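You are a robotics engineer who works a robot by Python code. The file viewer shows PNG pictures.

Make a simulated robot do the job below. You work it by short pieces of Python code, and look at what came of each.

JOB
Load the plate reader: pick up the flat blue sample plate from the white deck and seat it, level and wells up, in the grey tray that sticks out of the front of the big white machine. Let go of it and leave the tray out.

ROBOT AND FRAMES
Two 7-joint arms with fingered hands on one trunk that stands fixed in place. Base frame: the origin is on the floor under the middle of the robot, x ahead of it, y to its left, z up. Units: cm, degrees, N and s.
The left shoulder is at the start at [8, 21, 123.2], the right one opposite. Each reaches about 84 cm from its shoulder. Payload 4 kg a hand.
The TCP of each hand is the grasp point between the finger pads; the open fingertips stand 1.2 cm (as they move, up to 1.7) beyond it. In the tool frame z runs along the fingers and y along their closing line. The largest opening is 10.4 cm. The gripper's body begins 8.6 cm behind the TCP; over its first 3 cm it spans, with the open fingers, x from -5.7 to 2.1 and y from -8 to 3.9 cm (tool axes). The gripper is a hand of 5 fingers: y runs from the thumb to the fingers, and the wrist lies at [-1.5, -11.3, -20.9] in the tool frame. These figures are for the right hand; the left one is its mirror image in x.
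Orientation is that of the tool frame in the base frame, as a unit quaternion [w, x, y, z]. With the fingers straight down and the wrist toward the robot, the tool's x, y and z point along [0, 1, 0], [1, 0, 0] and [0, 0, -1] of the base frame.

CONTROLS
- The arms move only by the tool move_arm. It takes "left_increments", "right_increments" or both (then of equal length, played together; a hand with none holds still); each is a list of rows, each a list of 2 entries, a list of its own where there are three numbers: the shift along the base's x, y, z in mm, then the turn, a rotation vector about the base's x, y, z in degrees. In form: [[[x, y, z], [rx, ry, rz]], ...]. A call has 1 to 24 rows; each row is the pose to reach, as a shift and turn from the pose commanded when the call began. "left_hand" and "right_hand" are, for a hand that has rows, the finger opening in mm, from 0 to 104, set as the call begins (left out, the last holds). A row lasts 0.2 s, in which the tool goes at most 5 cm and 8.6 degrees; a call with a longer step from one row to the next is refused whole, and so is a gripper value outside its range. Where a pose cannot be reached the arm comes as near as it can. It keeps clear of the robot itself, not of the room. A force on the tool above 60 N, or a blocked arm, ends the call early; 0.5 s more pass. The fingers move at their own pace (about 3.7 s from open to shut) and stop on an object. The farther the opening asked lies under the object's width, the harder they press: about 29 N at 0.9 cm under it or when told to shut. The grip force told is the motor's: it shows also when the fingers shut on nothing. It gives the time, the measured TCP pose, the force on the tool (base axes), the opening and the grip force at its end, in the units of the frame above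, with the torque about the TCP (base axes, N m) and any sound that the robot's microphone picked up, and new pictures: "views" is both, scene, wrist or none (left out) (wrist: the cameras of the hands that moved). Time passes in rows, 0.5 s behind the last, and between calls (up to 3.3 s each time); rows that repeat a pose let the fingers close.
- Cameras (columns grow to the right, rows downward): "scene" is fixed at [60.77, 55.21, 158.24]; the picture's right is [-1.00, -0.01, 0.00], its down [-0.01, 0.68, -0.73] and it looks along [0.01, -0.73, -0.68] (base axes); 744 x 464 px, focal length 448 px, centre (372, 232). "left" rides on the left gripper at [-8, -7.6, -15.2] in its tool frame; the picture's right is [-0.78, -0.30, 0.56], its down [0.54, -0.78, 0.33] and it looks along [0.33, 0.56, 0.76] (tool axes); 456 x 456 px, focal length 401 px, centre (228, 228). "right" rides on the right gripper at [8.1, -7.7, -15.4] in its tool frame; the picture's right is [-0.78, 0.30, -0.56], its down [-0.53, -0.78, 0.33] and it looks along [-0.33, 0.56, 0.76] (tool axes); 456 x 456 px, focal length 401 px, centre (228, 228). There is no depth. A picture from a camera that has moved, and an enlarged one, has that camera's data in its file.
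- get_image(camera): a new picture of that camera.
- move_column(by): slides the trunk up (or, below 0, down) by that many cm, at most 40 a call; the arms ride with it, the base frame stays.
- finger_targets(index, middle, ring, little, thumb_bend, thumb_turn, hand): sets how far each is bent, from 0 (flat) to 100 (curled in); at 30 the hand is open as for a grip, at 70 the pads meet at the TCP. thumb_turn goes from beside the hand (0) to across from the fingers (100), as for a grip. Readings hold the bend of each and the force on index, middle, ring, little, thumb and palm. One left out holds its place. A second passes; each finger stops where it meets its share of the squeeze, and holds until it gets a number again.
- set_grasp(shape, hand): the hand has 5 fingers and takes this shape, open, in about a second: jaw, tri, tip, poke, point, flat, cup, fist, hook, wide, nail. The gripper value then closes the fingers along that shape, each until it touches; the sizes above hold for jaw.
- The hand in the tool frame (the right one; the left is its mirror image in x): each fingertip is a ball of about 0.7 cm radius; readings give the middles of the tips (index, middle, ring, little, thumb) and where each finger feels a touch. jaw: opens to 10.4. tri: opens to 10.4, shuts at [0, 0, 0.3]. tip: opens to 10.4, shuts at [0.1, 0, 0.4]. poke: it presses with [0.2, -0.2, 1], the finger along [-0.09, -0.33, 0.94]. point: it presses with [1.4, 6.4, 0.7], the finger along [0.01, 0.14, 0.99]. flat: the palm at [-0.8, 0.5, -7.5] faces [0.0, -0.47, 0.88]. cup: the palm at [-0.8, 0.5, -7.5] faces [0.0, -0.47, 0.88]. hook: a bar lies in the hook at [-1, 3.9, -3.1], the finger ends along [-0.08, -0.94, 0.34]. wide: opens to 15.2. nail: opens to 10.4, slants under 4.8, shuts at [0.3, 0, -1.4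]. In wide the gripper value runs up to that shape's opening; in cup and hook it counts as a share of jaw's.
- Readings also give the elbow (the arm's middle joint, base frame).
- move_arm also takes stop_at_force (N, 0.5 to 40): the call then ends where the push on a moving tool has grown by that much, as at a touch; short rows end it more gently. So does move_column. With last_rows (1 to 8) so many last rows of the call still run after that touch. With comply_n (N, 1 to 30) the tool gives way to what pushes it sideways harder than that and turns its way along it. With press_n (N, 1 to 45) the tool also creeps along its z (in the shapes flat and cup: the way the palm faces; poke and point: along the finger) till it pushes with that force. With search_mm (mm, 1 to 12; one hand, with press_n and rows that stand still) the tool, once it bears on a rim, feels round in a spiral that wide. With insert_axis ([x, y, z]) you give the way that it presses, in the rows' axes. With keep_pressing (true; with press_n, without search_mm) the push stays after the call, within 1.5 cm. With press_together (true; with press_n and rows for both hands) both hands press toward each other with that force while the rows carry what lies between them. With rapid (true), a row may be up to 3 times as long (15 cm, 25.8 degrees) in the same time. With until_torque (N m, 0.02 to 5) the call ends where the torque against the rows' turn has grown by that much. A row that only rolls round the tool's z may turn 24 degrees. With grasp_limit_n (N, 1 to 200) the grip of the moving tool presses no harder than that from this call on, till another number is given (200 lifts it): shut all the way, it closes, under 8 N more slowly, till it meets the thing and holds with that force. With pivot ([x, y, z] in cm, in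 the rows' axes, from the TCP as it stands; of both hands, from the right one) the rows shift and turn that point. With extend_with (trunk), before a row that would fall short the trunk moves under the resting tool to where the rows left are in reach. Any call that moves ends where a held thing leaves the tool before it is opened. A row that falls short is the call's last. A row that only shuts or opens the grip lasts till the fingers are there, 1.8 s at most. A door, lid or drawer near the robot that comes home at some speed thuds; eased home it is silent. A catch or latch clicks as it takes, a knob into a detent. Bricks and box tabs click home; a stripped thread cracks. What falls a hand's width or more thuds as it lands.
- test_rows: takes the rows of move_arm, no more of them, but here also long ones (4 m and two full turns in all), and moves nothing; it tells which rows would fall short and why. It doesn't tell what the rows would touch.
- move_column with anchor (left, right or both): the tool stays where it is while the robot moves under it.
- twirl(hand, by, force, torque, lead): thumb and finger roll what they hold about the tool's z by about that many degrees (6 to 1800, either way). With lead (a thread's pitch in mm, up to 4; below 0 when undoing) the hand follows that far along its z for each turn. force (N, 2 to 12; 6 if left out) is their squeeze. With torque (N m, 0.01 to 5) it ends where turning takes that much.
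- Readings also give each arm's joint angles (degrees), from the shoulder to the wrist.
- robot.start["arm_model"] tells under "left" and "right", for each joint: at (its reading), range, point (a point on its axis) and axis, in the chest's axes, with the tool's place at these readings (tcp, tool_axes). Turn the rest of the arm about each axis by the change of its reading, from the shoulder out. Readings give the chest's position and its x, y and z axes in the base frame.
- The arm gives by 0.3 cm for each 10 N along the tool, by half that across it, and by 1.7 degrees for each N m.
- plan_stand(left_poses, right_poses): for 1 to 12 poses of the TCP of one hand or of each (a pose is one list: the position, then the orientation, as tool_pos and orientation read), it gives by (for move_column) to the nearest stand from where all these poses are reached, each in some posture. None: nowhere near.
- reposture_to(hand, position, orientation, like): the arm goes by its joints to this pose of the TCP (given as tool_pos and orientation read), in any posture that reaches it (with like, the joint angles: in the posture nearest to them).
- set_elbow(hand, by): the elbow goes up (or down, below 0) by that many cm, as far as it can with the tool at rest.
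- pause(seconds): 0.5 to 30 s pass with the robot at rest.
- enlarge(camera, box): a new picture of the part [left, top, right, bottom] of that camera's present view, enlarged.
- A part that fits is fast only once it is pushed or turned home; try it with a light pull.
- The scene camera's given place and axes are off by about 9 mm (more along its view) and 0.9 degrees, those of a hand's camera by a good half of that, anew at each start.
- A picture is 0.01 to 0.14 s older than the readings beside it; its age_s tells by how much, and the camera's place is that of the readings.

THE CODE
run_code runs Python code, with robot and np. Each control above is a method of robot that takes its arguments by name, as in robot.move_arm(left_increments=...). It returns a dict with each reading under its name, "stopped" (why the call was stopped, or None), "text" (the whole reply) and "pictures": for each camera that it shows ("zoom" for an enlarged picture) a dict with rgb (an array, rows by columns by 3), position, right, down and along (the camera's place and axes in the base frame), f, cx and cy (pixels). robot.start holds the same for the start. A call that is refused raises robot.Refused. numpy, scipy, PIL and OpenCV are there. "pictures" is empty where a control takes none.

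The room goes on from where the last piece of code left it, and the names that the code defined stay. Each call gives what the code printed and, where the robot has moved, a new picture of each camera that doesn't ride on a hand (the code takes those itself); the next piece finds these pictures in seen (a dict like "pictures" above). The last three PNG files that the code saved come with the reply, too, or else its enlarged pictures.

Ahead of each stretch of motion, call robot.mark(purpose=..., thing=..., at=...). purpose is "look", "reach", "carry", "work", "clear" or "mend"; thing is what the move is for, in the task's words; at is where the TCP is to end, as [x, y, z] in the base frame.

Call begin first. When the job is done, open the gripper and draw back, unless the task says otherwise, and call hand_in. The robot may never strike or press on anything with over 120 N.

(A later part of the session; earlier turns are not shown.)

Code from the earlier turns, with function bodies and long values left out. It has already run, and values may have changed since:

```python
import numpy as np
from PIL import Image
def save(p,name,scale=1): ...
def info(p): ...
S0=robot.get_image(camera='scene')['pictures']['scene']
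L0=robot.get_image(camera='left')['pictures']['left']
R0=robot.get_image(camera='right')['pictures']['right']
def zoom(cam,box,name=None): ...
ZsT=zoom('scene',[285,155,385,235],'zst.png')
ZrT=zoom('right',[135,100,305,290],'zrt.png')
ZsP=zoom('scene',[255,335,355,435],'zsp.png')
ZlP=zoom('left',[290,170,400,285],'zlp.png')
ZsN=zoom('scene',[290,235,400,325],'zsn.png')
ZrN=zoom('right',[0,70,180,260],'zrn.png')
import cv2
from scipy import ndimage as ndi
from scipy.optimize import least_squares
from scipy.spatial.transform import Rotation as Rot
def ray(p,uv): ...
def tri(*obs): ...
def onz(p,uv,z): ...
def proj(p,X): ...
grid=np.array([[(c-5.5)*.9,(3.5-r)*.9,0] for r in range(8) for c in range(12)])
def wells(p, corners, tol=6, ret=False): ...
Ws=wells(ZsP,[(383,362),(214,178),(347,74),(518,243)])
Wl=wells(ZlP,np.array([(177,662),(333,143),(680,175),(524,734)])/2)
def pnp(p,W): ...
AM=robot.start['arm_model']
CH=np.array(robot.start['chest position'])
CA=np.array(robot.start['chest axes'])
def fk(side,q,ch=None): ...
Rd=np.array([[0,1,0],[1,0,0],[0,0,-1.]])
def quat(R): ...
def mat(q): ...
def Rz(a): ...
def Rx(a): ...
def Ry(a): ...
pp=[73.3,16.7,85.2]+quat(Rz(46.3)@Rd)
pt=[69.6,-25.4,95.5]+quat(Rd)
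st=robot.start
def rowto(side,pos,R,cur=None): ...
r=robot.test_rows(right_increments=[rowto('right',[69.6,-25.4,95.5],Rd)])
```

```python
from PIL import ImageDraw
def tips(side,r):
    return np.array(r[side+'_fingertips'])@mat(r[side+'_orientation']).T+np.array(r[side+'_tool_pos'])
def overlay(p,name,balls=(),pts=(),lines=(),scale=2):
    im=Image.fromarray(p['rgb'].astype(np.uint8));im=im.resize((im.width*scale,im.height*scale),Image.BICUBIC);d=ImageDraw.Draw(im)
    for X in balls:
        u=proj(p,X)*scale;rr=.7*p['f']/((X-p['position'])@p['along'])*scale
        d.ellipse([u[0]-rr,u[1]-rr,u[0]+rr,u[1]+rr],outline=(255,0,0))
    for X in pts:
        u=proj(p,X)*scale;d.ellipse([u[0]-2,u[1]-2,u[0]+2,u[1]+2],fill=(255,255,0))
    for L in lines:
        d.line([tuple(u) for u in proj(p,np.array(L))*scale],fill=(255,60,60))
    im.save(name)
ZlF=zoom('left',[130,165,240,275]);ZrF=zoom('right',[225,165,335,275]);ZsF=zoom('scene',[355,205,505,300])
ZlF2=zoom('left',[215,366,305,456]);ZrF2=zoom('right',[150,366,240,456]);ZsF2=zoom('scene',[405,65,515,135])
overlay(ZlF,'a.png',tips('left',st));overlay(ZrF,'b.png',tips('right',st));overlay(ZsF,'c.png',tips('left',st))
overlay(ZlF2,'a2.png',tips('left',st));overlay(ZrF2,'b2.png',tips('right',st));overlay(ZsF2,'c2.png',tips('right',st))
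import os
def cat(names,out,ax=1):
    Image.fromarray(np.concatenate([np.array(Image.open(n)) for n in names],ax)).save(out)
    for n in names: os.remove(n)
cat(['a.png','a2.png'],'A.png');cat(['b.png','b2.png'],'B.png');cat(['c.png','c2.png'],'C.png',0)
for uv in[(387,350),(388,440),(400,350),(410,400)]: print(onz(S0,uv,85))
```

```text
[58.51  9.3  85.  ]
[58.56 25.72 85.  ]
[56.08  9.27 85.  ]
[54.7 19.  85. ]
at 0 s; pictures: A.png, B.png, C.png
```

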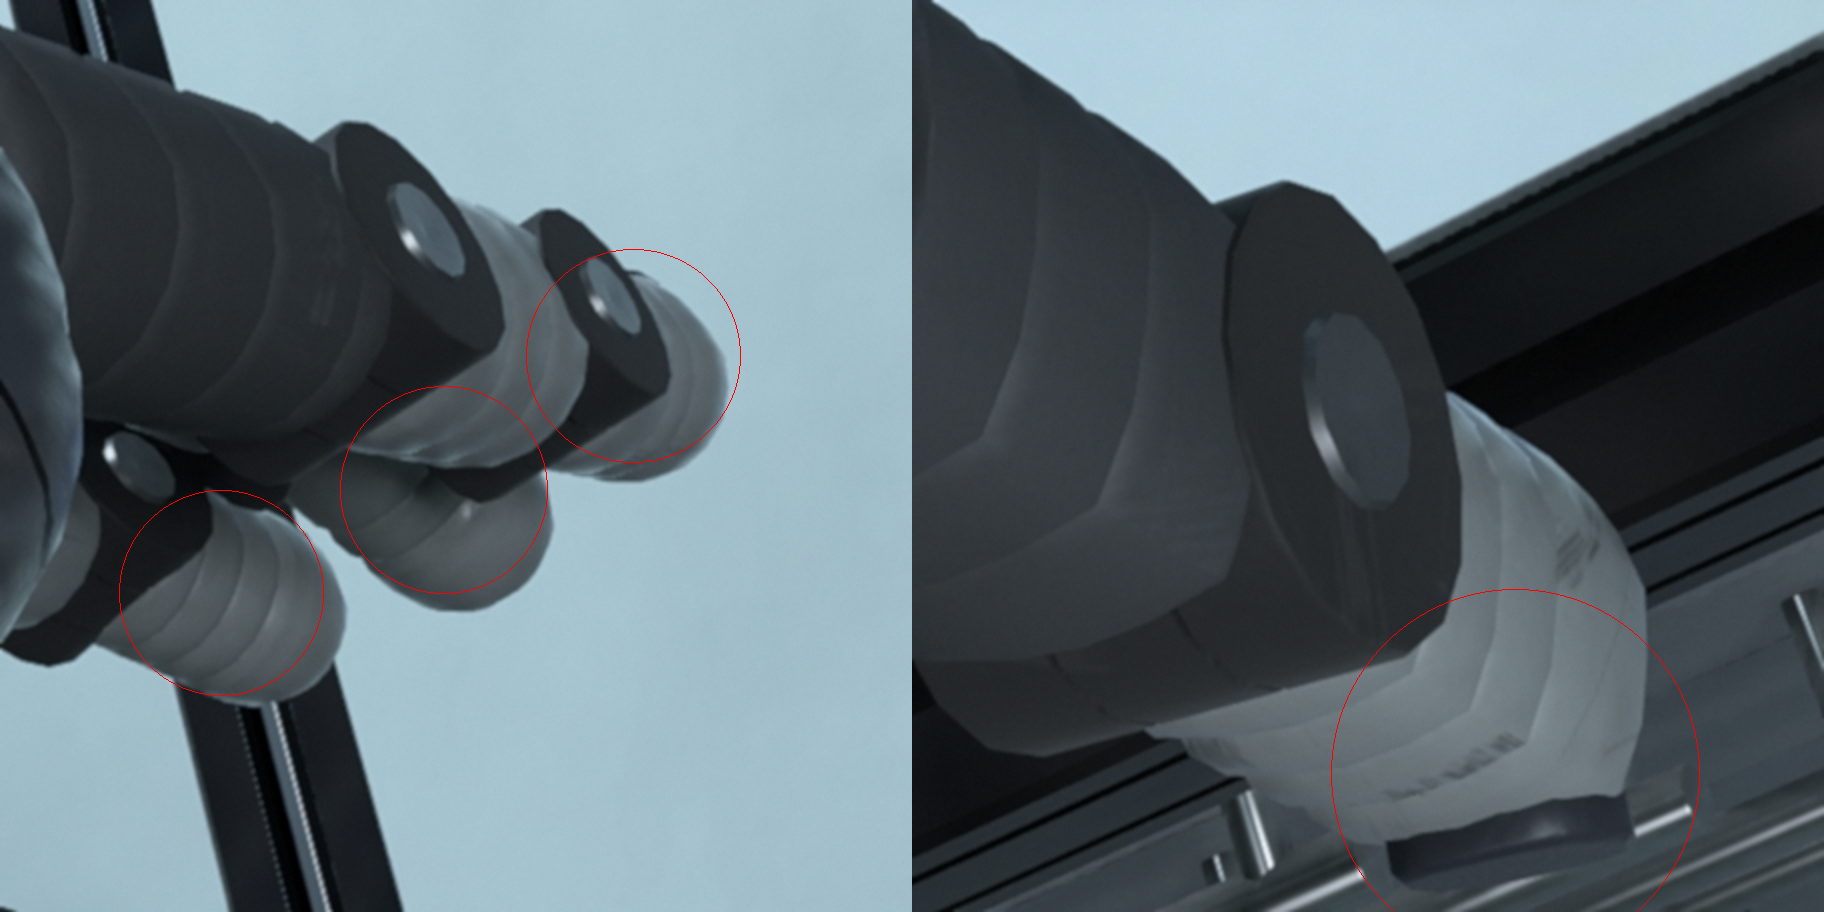

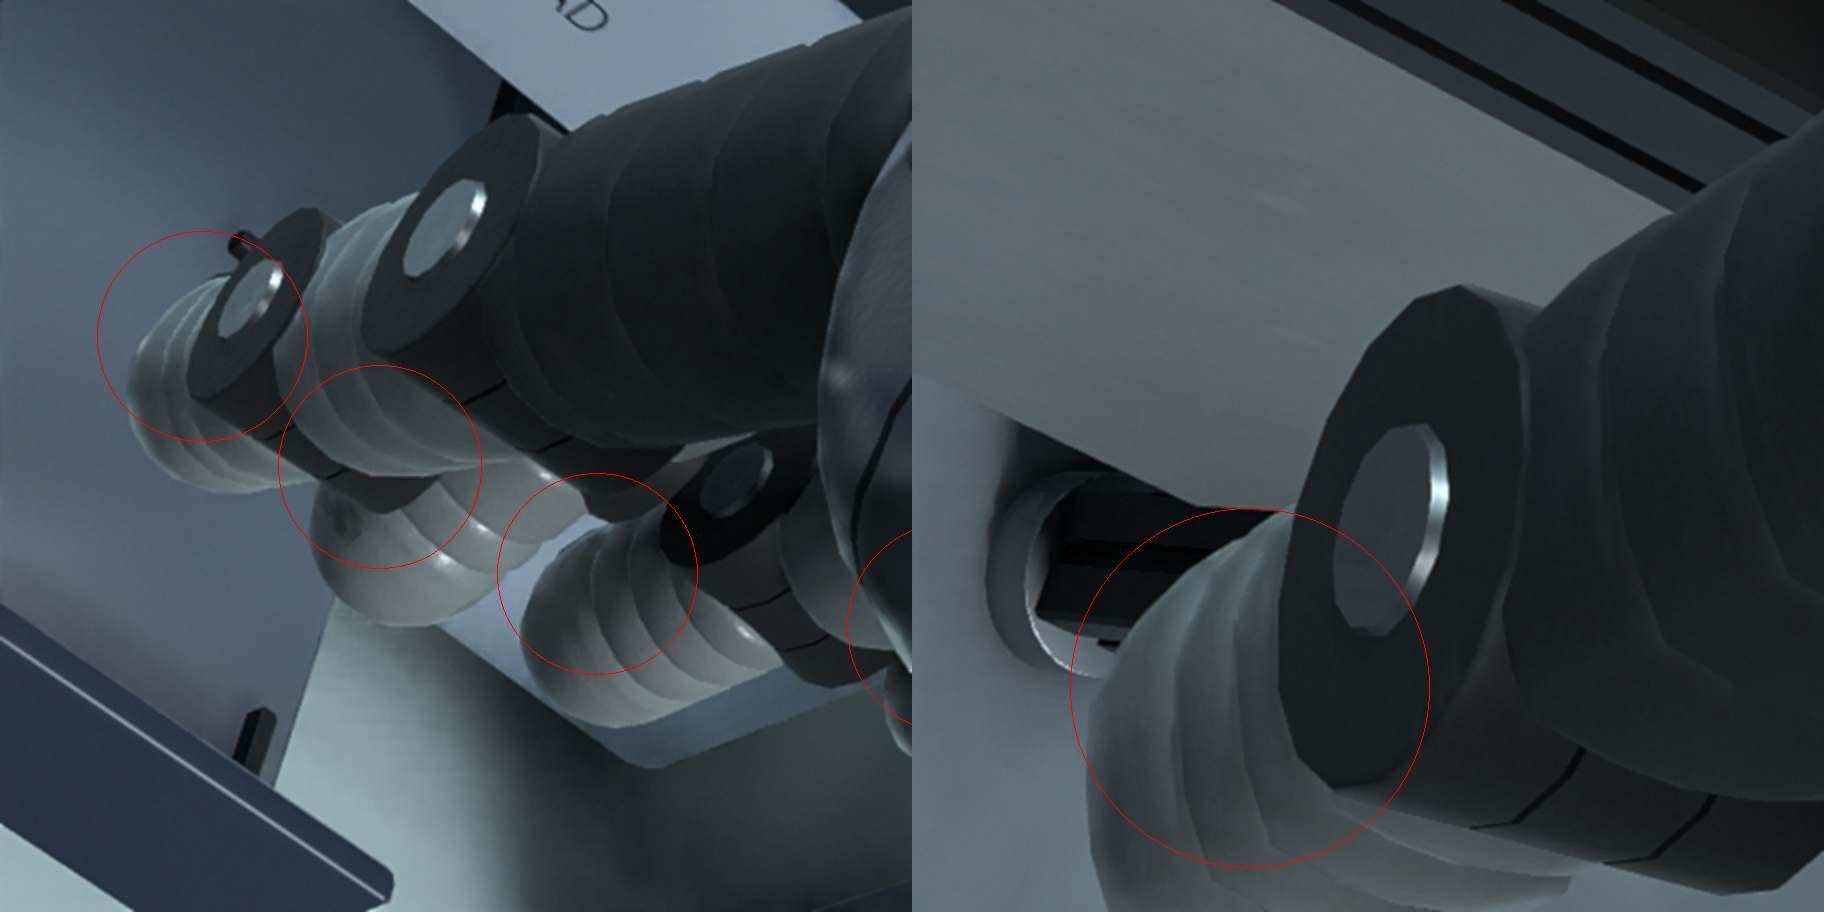

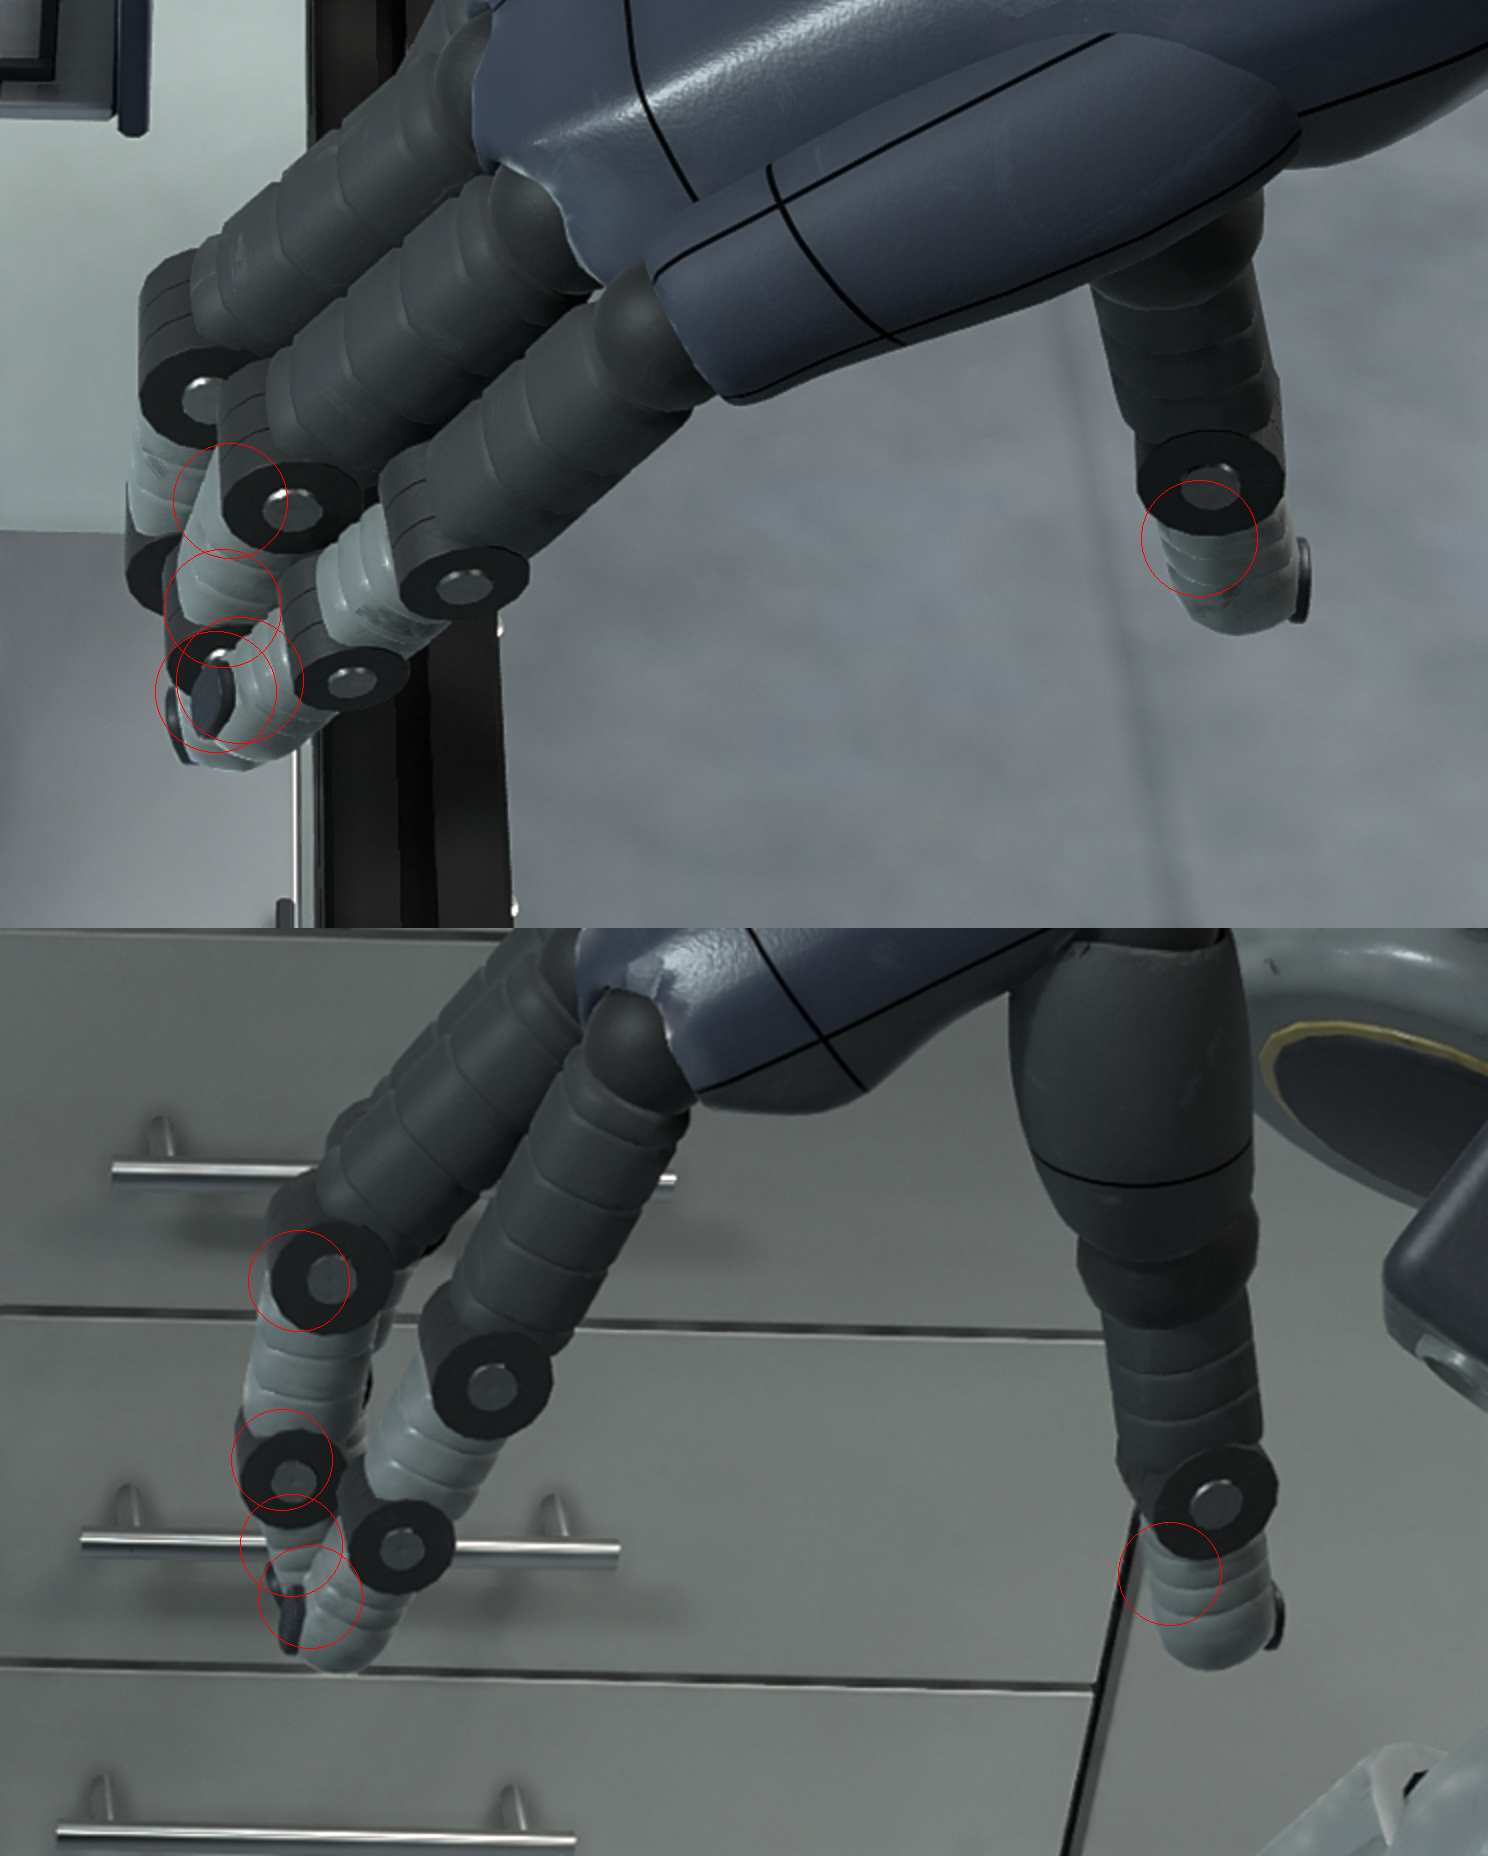

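```python
robot.mark(purpose='reach',thing='blue sample plate',at=[73.9,15.9,85.3])
r1=robot.move_column(by=-14)
print(r1['text'])
def zoom_at(cam,X,half,base=None):
    b=base or robot.get_image(camera=cam)['pictures'][cam]
    u=proj(b,np.array(X,float));h,w=b['rgb'].shape[:2]
    x0=int(np.clip(u[0]-half,0,w-2*half));y0=int(np.clip(u[1]-half,0,h-2*half))
    return zoom(cam,[x0,y0,x0+2*half,y0+2*half])
L1=robot.get_image(camera='left')['pictures']['left'];R1=robot.get_image(camera='right')['pictures']['right']
ZlP1=zoom_at('left',[73.3,16.7,85.5],75,L1);ZrT1=zoom_at('right',[68,-24,95],110,R1);ZrN1=zoom_at('right',[68,-7,85],110,R1)
save(ZlP1,'a.png',2);save(ZrT1,'b.png',2);save(ZrN1,'c.png',2)
```

```text
clock: 2.3
left_tool_pos: [54.7, 18.81, 106.07]
left_orientation: [0.0, 0.708, 0.707, -0.001]
left_wrist_force: [0.2, 0.1, 0.6]
left_torque: [-0.02, 0.01, -0.01]
left_finger_gap: 10.37
left_gripper_force: 0.0
left_shape: jaw
left_bend: [30.0, 30.0, 30.0, 30.0, 30.0, 97.0]
left_finger forces: [0.0, 0.1, 0.0, 0.0, 0.0, 0.0]
left_fingertips: [[-0.57, 5.81, 0.36], [1.14, 5.89, 0.42], [2.82, 5.97, 0.0], [4.27, 5.7, -1.85], [0.01, -5.87, 0.26]]
left_joint angles: [25.5, 79.9, -34.2, 90.5, 41.9, -115.6, 29.8]
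left_elbow: [34.0, 34.54, 101.99]
right_tool_pos: [45.94, -18.2, 104.94]
right_orientation: [0.0, 0.707, 0.708, -0.001]
right_wrist_force: [0.5, -0.4, -1.3]
right_torque: [-0.03, 0.03, -0.01]
right_finger_gap: 10.37
right_gripper_force: 0.1
right_shape: jaw
right_bend: [30.0, 30.0, 30.0, 30.0, 30.0, 97.0]
right_finger forces: [0.1, 0.0, 0.0, 0.1, 0.1, 0.0]
right_fingertips: [[0.56, 5.77, 0.27], [-1.13, 5.89, 0.42], [-2.82, 5.92, 0.02], [-4.35, 5.72, -1.88], [-0.01, -5.91, 0.19]]
right_joint angles: [40.1, 85.8, -44.6, 110.0, 64.1, -115.6, 50.1]
right_elbow: [29.93, -41.45, 105.58]
trunk travel left (down, up): [-46.7, 37.3]
chest position: [0.34, -0.09, 109.2]
chest axes: [[1.0, 0.0, -0.0027], [0.0, 1.0, 0.0001], [0.0027, -0.0001, 1.0]]
at 2 s; pictures: scene, a.png, b.png, c.png
```

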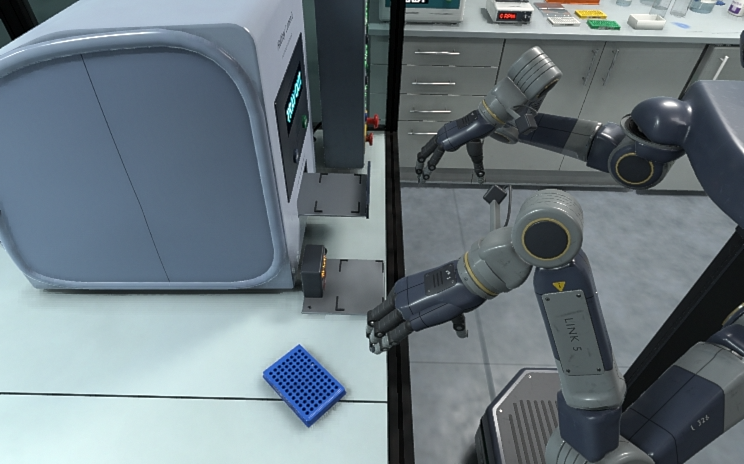

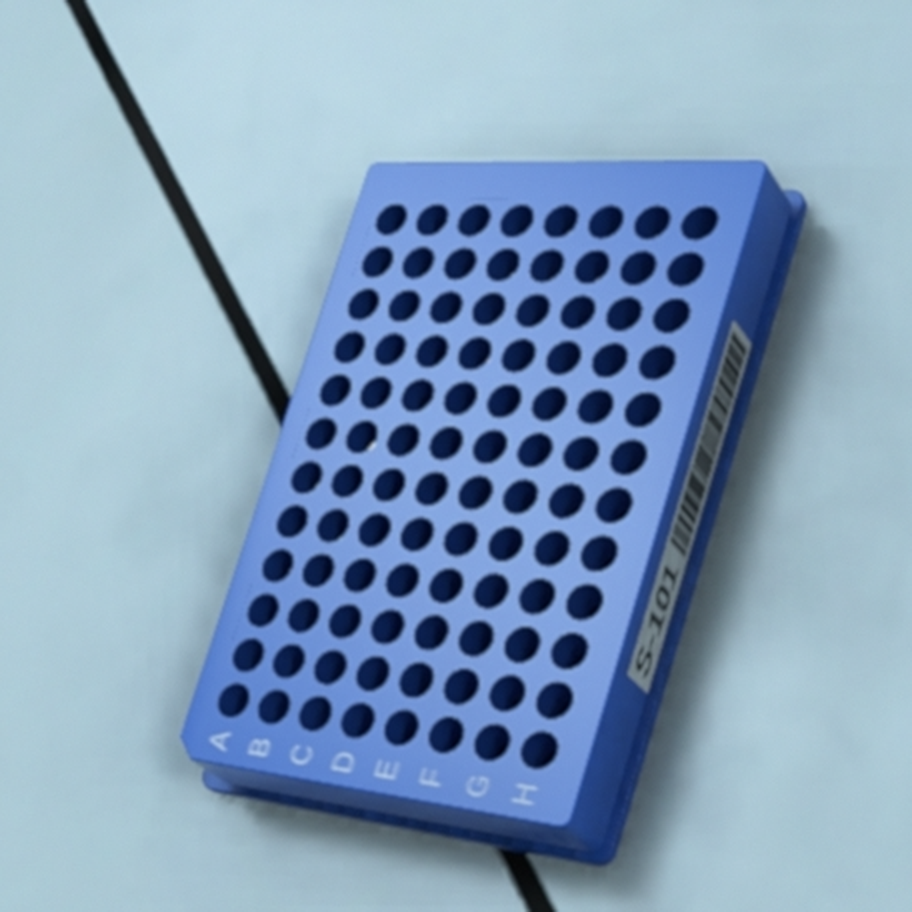

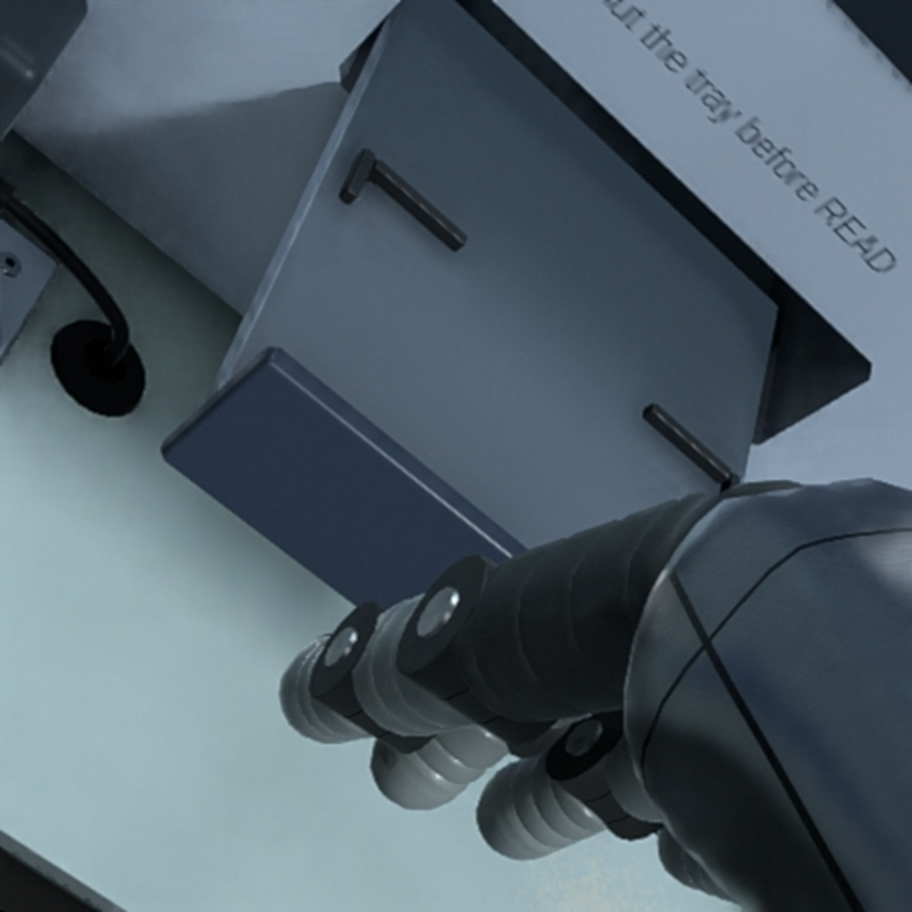

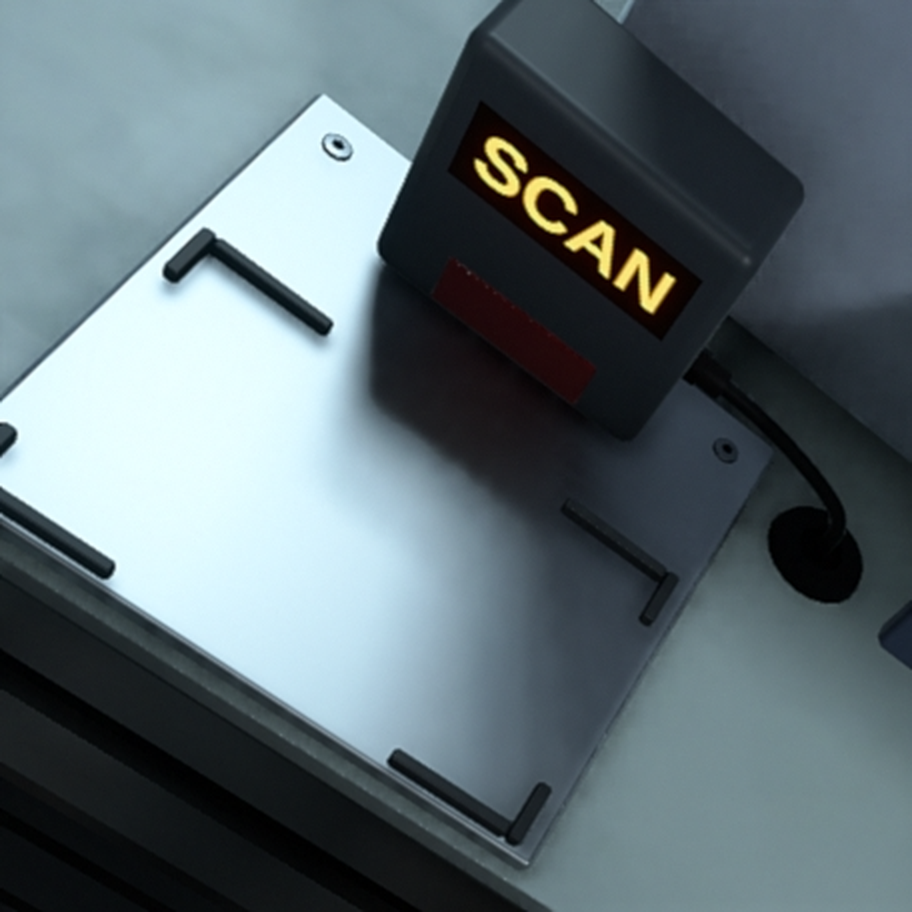

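```python
Wl1=wells(ZlP1,np.array([(233,700),(391,219),(700,222),(539,749)])/2)
R,t,e,n=pnp(ZlP1,Wl1);print(t,np.round(R[:,2],4).tolist(),np.degrees(np.arctan2(R[1,0],R[0,0])),e,n)
def tag(ps,cam,k):
    for p in ps: p['cam']=cam;p['k']=k
tag([S0,ZsT,ZsP,ZsN,ZsF,ZsF2],'scene',None);tag([L0,ZlP,ZlF,ZlF2],'left','l0');tag([R0,ZrT,ZrN,ZrF,ZrF2],'right','r0')
tag([L1,ZlP1],'left','l1');tag([R1,ZrT1,ZrN1],'right','r1')
h2=lambda u,v:(u/2,v/2)
PL=[('P0',ZsP,Ws),('P0',ZlP,Wl),('P0',ZlP1,Wl1)]
PT={'screw':[(ZsN,(189.5,372)),(ZrN,(126.3,91)),(ZrN1,h2(338,145))],
'screw2':[(ZrN,h2(630,445)),(ZrN1,h2(727,449))],
'ncorner':[(ZsN,h2(302,797)),(ZrN,h2(238,131)),(ZrN1,h2(322,93))],
'sg1':[(ZsN,(333,317)),(ZrN,(117.5,180.5)),(ZrN1,h2(327,322))],
'sg2':[(ZsN,(345.5,183)),(ZrN,(234.5,258)),(ZrN1,h2(570,505))],
'tg1':[(ZsT,(264,268)),(ZrT,(213,151.5)),(ZrT1,h2(461,238))],
'tg2':[(ZsT,(284,154)),(ZrT1,h2(654,410))],
'tg3':[(ZsT,(296,323)),(ZrT,(157,134)),(ZrT1,h2(348,190))],
'lip':[(ZsT,(564,286)),(ZrT,(94,235)),(ZrT1,h2(272,358))]}
tl=tips('left',st);tr=tips('right',st)
KN=[(ZlF,h2(623,376),tl[0],.1),(ZlF,h2(450,507),tl[1],.1),(ZlF,h2(244,605),tl[2],.1),(ZlF2,h2(558,715),tl[4],.25),
(ZrF,h2(232,386),tr[0],.1),(ZrF,h2(412,525),tr[1],.1),(ZrF,h2(622,626),tr[2],.1),(ZrF2,h2(353,770),tr[4],.25),
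(ZsF,h2(1232,577),tl[4],.15),(ZsF,h2(230,710),tl[2],.15),(ZsF2,h2(1211,691),tr[4],.15),(ZsF2,h2(340,693),tr[0],.15)]
def adj(p,P):
    q=dict(p);C=np.stack([p['right'],p['down'],p['along']],1);d=P[p['cam']].copy()
    if p.get('k') in P: d=d+P[p['k']]
    q['position']=p['position']+C@d[:3];C=C@Rot.from_rotvec(np.radians(d[3:])).as_matrix()
    q['right'],q['down'],q['along']=C.T;return q
EXTRA=[];EXTRA0={}
def BA():
    P={c:np.zeros(6) for c in('scene','left','right')}
    ks={p['k'] for _,p,_ in PL}|{p['k'] for o in PT.values() for p,_ in o};ks.discard(None)
    for k in ks:P[k]=np.zeros(6)
    for n,p,W in PL:
        R,t,_,_=pnp(p,W);P[n]=np.array([t[0],t[1],np.degrees(np.arctan2(R[1,0],R[0,0]))])
    P['ztop']=np.array([85.5]);P['scale']=np.array([1.])
    for n,o in PT.items():P[n]=tri(*o)[0]
    for n,v in EXTRA0.items():P[n]=np.array(v,float)
    names=list(P);ix=np.cumsum([0]+[len(P[n]) for n in names])
    un=lambda x:{n:x[ix[i]:ix[i+1]] for i,n in enumerate(names)}
    def res(x):
        P=un(x);r=[P['scene']/np.array([.6,.6,1.,.6,.6,.6]),P['left']/np.array([.33,.33,.55,.33,.33,.33]),P['right']/np.array([.33,.33,.55,.33,.33,.33]),(P['scale']-1)/.001]
        for k in ks:r.append(P[k]/np.array([.04,.04,.04,.06,.06,.06]))
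        for n,p,W in PL:
            ok=~np.isnan(W[:,0]);X=(grid[ok]*P['scale'])@Rz(P[n][2]).T+[P[n][0],P[n][1],P['ztop'][0]]
            r.append(((proj(adj(p,P),X)-W[ok])/.4).ravel())
        for n,o in PT.items():
            for p,uv in o:r.append((proj(adj(p,P),P[n])-uv)/1.)
        for p,uv,X,s in KN:
            q=dict(p);q['k']=None;q=adj(q,P);r.append((proj(q,X)-uv)*((X-q['position'])@q['along'])/q['f']/s)
        for f in EXTRA:r.append(np.atleast_1d(f(P)))
        return np.concatenate(r)
    s=least_squares(res,np.concatenate([P[n] for n in names]))
    sd=un(np.sqrt(np.diag(np.linalg.inv(s.jac.T@s.jac))));P=un(s.x)
    print('cost',s.cost,len(s.fun))
    for n in names:print(n,P[n],'+-',sd[n])
    return P
P=BA()
zt=P['ztop'][0];c=np.array([*P['P0'][:2],zt]);Rp=Rz(P['P0'][2])
a=adj(ZlP1,P)
for uv in[(371,163),(767,160),(571,826),(182,735)]: print((onz(a,h2(*uv),zt)-c)@Rp)
print('flange',(tri((a,h2(802,193)),(adj(ZlP,P),h2(786,139)))[0]-c)@Rp,(tri((a,h2(204,782)),(adj(ZsP,P),(388,426)))[0]-c)@Rp,(tri((a,h2(612,863)),(adj(ZsP,P),(564,270)))[0]-c)@Rp)
```

```text
[73.19 16.82 85.4 ] [-0.0014, 0.001, 1.0] -43.507159374858254 0.08925465371435418 96
cost 23.810205015713656 693
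scene [-0.56  0.02  0.85  0.15  0.41 -1.11] +- [0.16 0.12 0.09 0.08 0.12 0.09]
left [ 0.12 -0.21 -1.48 -0.12 -0.04  0.  ] +- [0.06 0.06 0.08 0.1  0.08 0.11]
right [-0.1  -0.26 -0.48  0.2  -0.38 -0.28] +- [0.09 0.11 0.18 0.25 0.17 0.19]
l0 [-0.01  0.03 -0.   -0.08 -0.03 -0.05] +- [0.04 0.03 0.03 0.05 0.05 0.05]
r0 [-0.01 -0.   -0.    0.01 -0.01  0.01] +- [0.04 0.04 0.04 0.05 0.05 0.06]
r1 [ 0.    0.01 -0.01 -0.02 -0.   -0.02] +- [0.04 0.04 0.04 0.06 0.05 0.06]
l1 [ 0.   -0.06 -0.01  0.09  0.02  0.05] +- [0.04 0.03 0.03 0.05 0.05 0.05]
P0 [ 72.52  16.1  -43.53] +- [0.07 0.07 0.13]
ztop [86.55] +- [0.08]
scale [1.] +- [0.]
screw [73.5  -0.15 85.65] +- [0.09 0.15 0.22]
screw2 [ 73.42 -12.62  85.72] +- [0.36 0.17 0.44]
ncorner [74.84  1.03 85.47] +- [0.09 0.15 0.23]
sg1 [68.13 -2.81 85.92] +- [0.08 0.15 0.2 ]
sg2 [68.15 -9.97 85.82] +- [0.09 0.15 0.2 ]
tg1 [ 73.76 -20.92  95.91] +- [0.11 0.15 0.17]
tg2 [ 73.77 -28.12  95.87] +- [0.13 0.18 0.17]
tg3 [ 72.22 -17.67  95.98] +- [0.1  0.14 0.16]
lip [ 62.45 -16.65  98.96] +- [0.08 0.12 0.13]
[6.17 4.04 0.  ]
[ 6.18 -4.03  0.  ]
[-6.15 -4.11  0.  ]
[-5.77  4.03  0.  ]
flange [ 6.28 -4.22 -1.28] [-6.28  4.16 -1.32] [-6.26 -4.2  -1.64]
at 2 s; pictures: none, as the robot has not moved
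```

```python
for p,uv,X,s in KN:
    q=dict(p);q['k']=None;q=adj(q,P)
    print(p['cam'],(proj(p,X)-uv)*((X-p['position'])@p['along'])/p['f'],(proj(q,X)-uv)*((X-q['position'])@q['along'])/q['f'],X)
KN_=KN;KN=[];P_=BA();KN=KN_
info(L1);info(R1)
```

```text
left [ 0.07 -0.13] [0.05 0.1 ] [ 60.56  18.3  119.66]
left [-0.04 -0.11] [0.02 0.06] [ 60.64  20.01 119.6 ]
left [-0.16 -0.08] [-0.01  0.04] [ 60.72  21.69 120.02]
left [0.17 0.22] [-0.1  -0.38] [ 48.88  18.9  119.78]
right [-0.2  -0.33] [0.03 0.03] [ 51.72 -17.66 118.63]
right [-0.22 -0.4 ] [-0.02 -0.05] [ 51.84 -19.35 118.48]
right [-0.17 -0.36] [ 0.   -0.02] [ 51.87 -21.04 118.89]
right [-0.06 -0.32] [ 0.16 -0.26] [ 40.04 -18.25 118.73]
scene [-0.39 -0.46] [-0.09 -0.04] [ 48.88  18.9  119.78]
scene [-0.17 -0.21] [-0.05  0.01] [ 60.72  21.69 120.02]
scene [-0.55 -0.61] [ 0.02 -0.15] [ 40.04 -18.25 118.73]
scene [-0.4  -0.33] [ 0.09 -0.12] [ 51.72 -17.66 118.63]
cost 16.562860870021872 669
scene [-0.8   0.37  0.94  0.14  0.48 -0.95] +- [0.34 0.3  0.31 0.09 0.18 0.16]
left [ 0.03 -0.17 -1.06 -0.04  0.01  0.14] +- [0.3  0.24 0.32 0.14 0.1  0.18]
right [-0.32  0.06 -0.09  0.18 -0.31 -0.09] +- [0.25 0.3  0.37 0.26 0.19 0.22]
l0 [-0.    0.04  0.   -0.09 -0.03 -0.05] +- [0.04 0.04 0.03 0.05 0.05 0.05]
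r0 [-0.   -0.01 -0.    0.03  0.    0.02] +- [0.04 0.04 0.04 0.05 0.05 0.06]
r1 [-0.    0.01  0.   -0.02 -0.01 -0.02] +- [0.04 0.04 0.04 0.06 0.05 0.06]
l1 [ 0.01 -0.04 -0.01  0.08  0.03  0.05] +- [0.04 0.04 0.03 0.05 0.05 0.05]
P0 [ 72.74  16.27 -43.7 ] +- [0.28 0.29 0.22]
ztop [86.25] +- [0.3]
scale [1.] +- [0.]
screw [73.75 -0.3  84.91] +- [0.3  0.33 0.48]
screw2 [ 73.65 -12.85  84.95] +- [0.47 0.37 0.62]
ncorner [75.1   0.88 84.73] +- [0.31 0.33 0.49]
sg1 [68.34 -2.96 85.17] +- [0.29 0.33 0.47]
sg2 [ 68.34 -10.17  85.06] +- [0.3  0.35 0.47]
tg1 [ 73.94 -21.22  95.21] +- [0.33 0.38 0.43]
tg2 [ 73.94 -28.48  95.15] +- [0.34 0.42 0.43]
tg3 [ 72.4  -17.94  95.28] +- [0.32 0.37 0.43]
lip [ 62.57 -16.89  98.26] +- [0.29 0.35 0.4 ]
{'position': array([ 47.1 ,  10.79, 121.23]), 'right': array([-0.3 , -0.78, -0.56]), 'down': array([-0.78,  0.53, -0.33]), 'along': array([ 0.55,  0.34, -0.76]), 'f': 400.7, 'cx': 228.0, 'cy': 228.0, 'age_s': 0.051, 'rgb': (456, 456, 3), 'cam': 'left', 'k': 'l1'}
{'position': array([ 38.15,  -9.93, 120.4 ]), 'right': array([ 0.3 , -0.78,  0.56]), 'down': array([-0.78, -0.53, -0.33]), 'along': array([ 0.55, -0.33, -0.76]), 'f': 400.7, 'cx': 228.0, 'cy': 228.0, 'age_s': 0.037, 'rgb': (456, 456, 3), 'cam': 'right', 'k': 'r1'}
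at 2 s; pictures: none, as the robot has not moved
```

```python
from scipy.spatial.transform import Slerp
from scipy.special import comb
CMD={s:(np.array(r1[s+'_tool_pos']),mat(r1[s+'_orientation'])) for s in('left','right')}
ss=lambda t:(lambda t:t*t*(3-2*t))(np.clip(t,0,1))
def bez(ctrl,s):
    ctrl=np.array(ctrl,float);n=len(ctrl)-1;tt=np.linspace(0,1,400)
    C=sum(comb(n,i)*((1-tt)**(n-i)*tt**i)[:,None]*ctrl[i] for i in range(n+1))
    L=np.r_[0,np.cumsum(np.linalg.norm(np.diff(C,axis=0),axis=1))]+tt*1e-9
    return np.array([np.interp(s*L[-1],L,C[:,k]) for k in range(3)])
def path(side,ctrl,R1_,n,rot=(0,1),start=None,span=(0,1)):
    p0,R0=start or CMD[side];sl=Slerp([0,1],Rot.from_matrix([R0,R1_]));out=[]
    for i in range(1,n+1):
        t=i/n;out.append((bez([p0]+list(ctrl),ss((t-span[0])/(span[1]-span[0]))),sl(ss((t-rot[0])/(rot[1]-rot[0]))).as_matrix()))
    return out
def rows(side,poses):
    p0,R0=CMD[side]
    return [[np.round((p-p0)*10,2).tolist(),np.round(np.degrees(Rot.from_matrix(R@R0.T).as_rotvec()),3).tolist()] for p,R in poses]
def test(left=None,right=None):
    kw={s+'_increments':rows(s,v) for s,v in(('left',left),('right',right)) if v}
    t=robot.test_rows(**kw)['text'];print(t);return t.startswith('every row')
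def go(left=None,right=None,**k):
    kw={s+'_increments':rows(s,v) for s,v in(('left',left),('right',right)) if v}
    r=robot.move_arm(**kw,**k)
    for s,v in(('left',left),('right',right)):
        if v:
            CMD[s]=v[-1] if not r['stopped'] else (np.array(r[s+'_tool_pos']),mat(r[s+'_orientation']))
            print(s,'aim',v[-1][0],'rot err',np.degrees(Rot.from_matrix(mat(r[s+'_orientation'])@v[-1][1].T).as_rotvec()))
    skip=[s for s,v in(('left',left),('right',right)) if not v]
    print('stopped:',r['stopped']);print('\n'.join(l for l in r['text'].split('\n') if not any(l.startswith(s+'_') for s in skip)))
    return r
Rg=Rz(46.5)@Rd
tl_=np.array([72.55,16.15,89.6])-1.14*Rg[:,0]
pa=path('left',[tl_+[-2,0,8],tl_],Rg,10)
if test(left=pa):
    robot.mark(purpose='reach',thing='blue sample plate',at=[tl_[0],tl_[1],86.4])
    r2=go(left=pa)
    L2=robot.get_image(camera='left')['pictures']['left'];Zs2=zoom('scene',[245,315,385,440])
    tag([L2],'left','l2');tag([Zs2],'scene',None)
    overlay(adj(L2,P),'a.png',tips('left',r2));overlay(adj(Zs2,P),'b.png',tips('left',r2))
```

```text
every row is in reach
left fingertips at the last pose, as now bent (base frame): [[77.7, 19.2, 89.3], [76.5, 20.4, 89.2], [75.4, 21.7, 89.6], [74.1, 22.5, 91.5], [69.2, 11.1, 89.4]]
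left aim [73.38 15.37 89.6 ] rot err [ 0.38 -0.28 -0.04]
stopped: None
clock: 5.4
left_tool_pos: [73.22, 15.31, 89.63]
left_orientation: [0.001, 0.371, 0.929, 0.004]
left_wrist_force: [-0.2, 1.1, 0.5]
left_torque: [0.01, 0.0, 0.05]
left_finger_gap: 10.36
left_gripper_force: 0.1
left_shape: jaw
left_bend: [30.0, 30.0, 30.0, 30.0, 30.0, 97.0]
left_finger forces: [0.0, 0.0, 0.0, 0.0, 0.1, 0.0]
left_fingertips: [[-0.57, 5.81, 0.36], [1.14, 5.89, 0.42], [2.82, 5.97, 0.0], [4.27, 5.7, -1.85], [0.01, -5.87, 0.26]]
left_joint angles: [-2.2, 83.4, -53.3, 26.9, 18.8, -85.9, 68.5]
left_elbow: [37.64, 21.68, 104.63]
left joints allow a turn about the tool's z of: [100.0, -10.0]
trunk travel left (down, up): [-46.7, 37.3]
chest position: [0.48, -0.04, 109.06]
chest axes: [[1.0, 0.0, -0.0033], [0.0, 1.0, 0.0005], [0.0033, -0.0005, 1.0]]
at 5 s; pictures: scene, a.png, b.png
```

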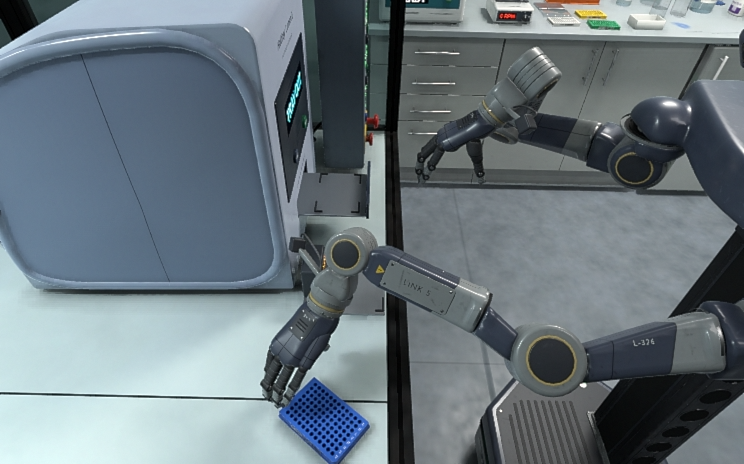

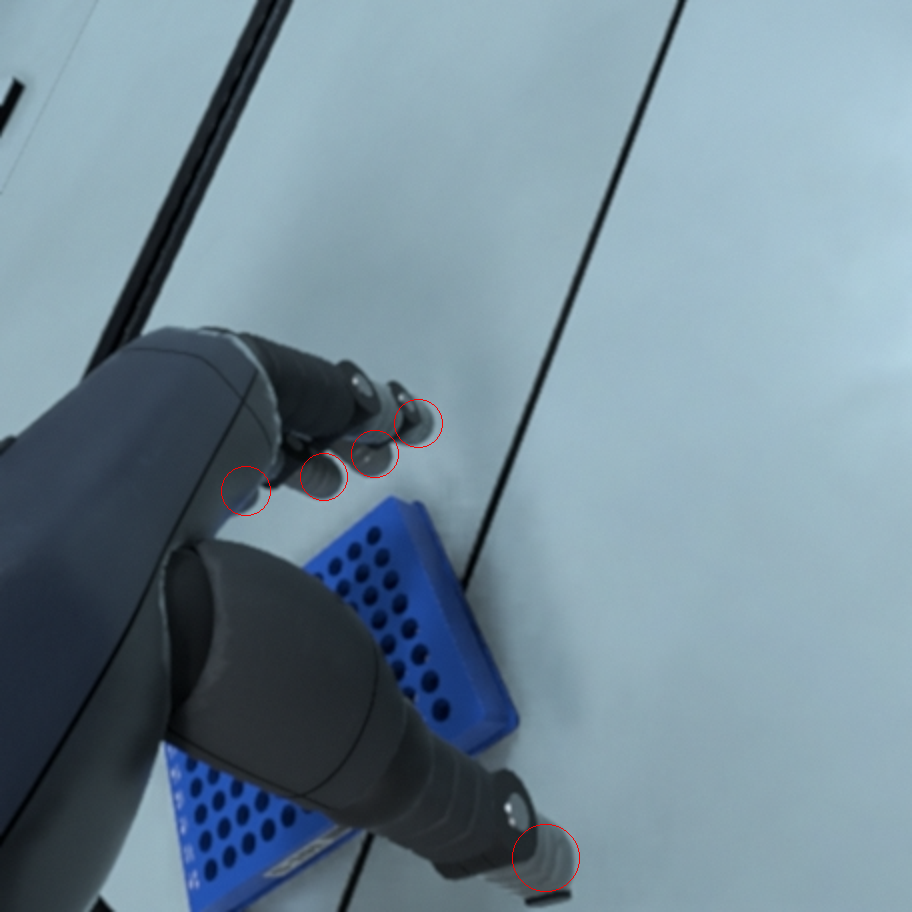

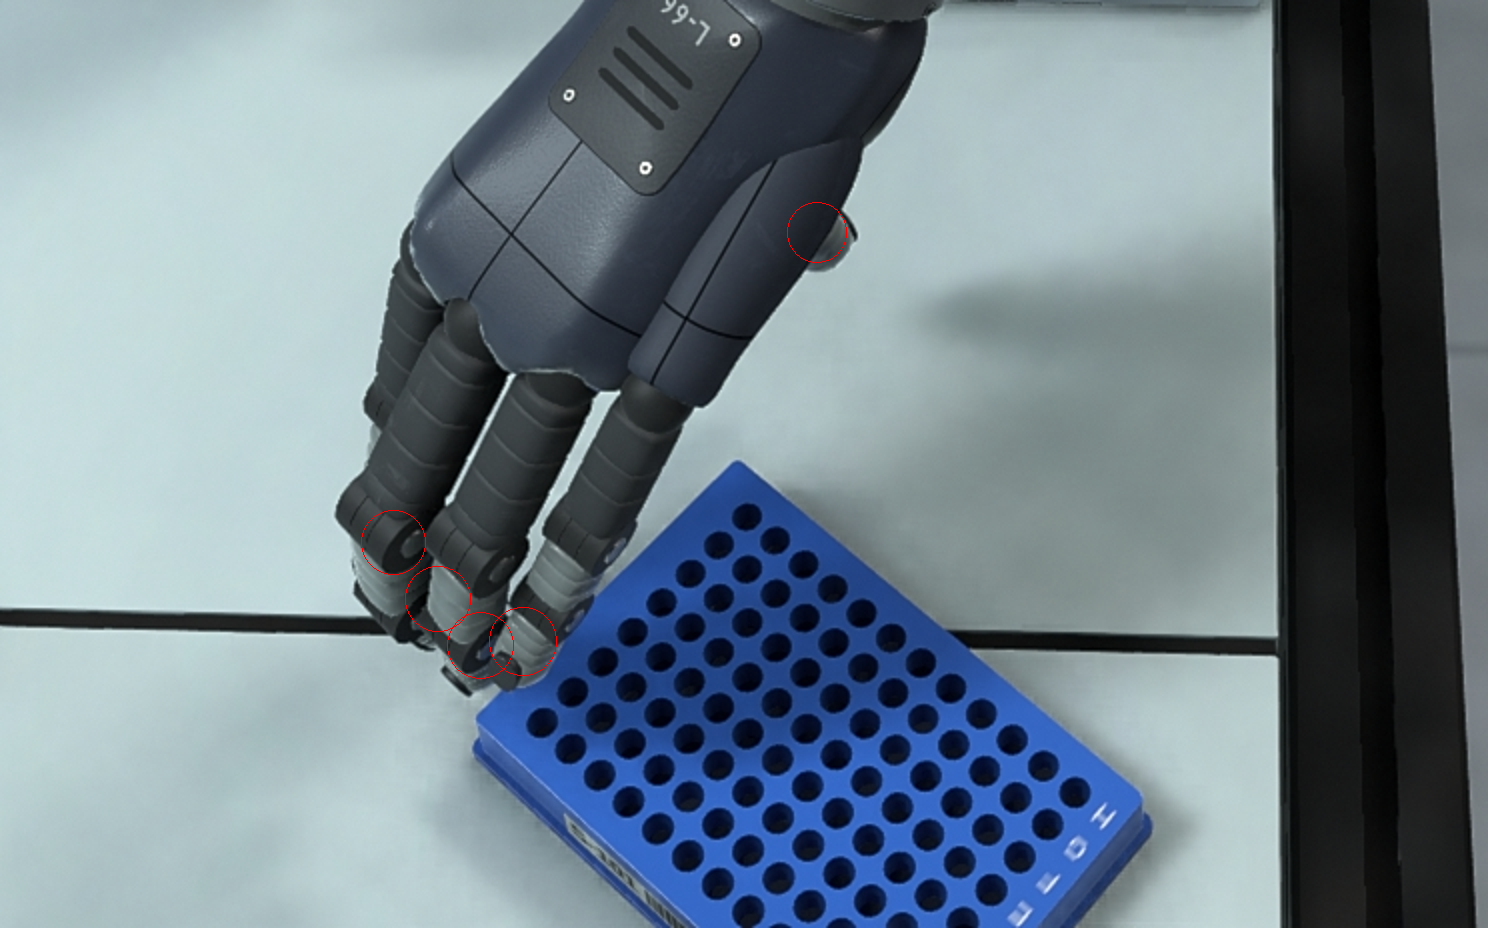

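```python
ZsP2=zoom('scene',[270,364,380,464]);tag([ZsP2],'scene',None)
def conv(a,b,uv): return ((np.array(uv,float)-[a['cx'],a['cy']])*b['f']/a['f']+[b['cx'],b['cy']])
# A12,H12,H1 seen; predict A1 from them
a=adj(Zs2,P);zt=P['ztop'][0]
A12,H12,H1=[onz(a,h2(*u),zt) for u in((542,723),(747,517),(1075,792))];A1=A12+H1-H12
print(A12,H12,H1,np.linalg.norm(A12-H12),np.linalg.norm(H1-H12))
cs=np.array([A1,A12,H12,H1])
Ws2a=wells(Zs2,proj(a,cs));Ws2=wells(ZsP2,proj(adj(ZsP2,P),cs))
ZlP2=zoom('left',[60,236,280,456]);tag([ZlP2],'left','l2')
for p,W in((Zs2,Ws2a),(ZsP2,Ws2)):
    R,t,e,n=pnp(adj(p,P),W);print(t,np.round(R[:,2],4).tolist(),np.degrees(np.arctan2(R[1,0],R[0,0])),e,n)
overlay(adj(ZlP2,P),'a.png',pts=grid@R.T+t);save(ZsP2,'b.png')
```

```text
[74.28 21.77 86.55] [70.36 16.83 86.55] [62.59 22.96 86.55] 6.312316910914643 9.89584733523372
[68.43 22.38 86.57] [0.0025, 0.0005, 1.0] -38.43472150666115 0.10555419116762381 83
[68.43 22.38 86.57] [0.0023, 0.0009, 1.0] -38.42295586323293 0.12000653486123276 96
at 5 s; pictures: a.png, b.png
```

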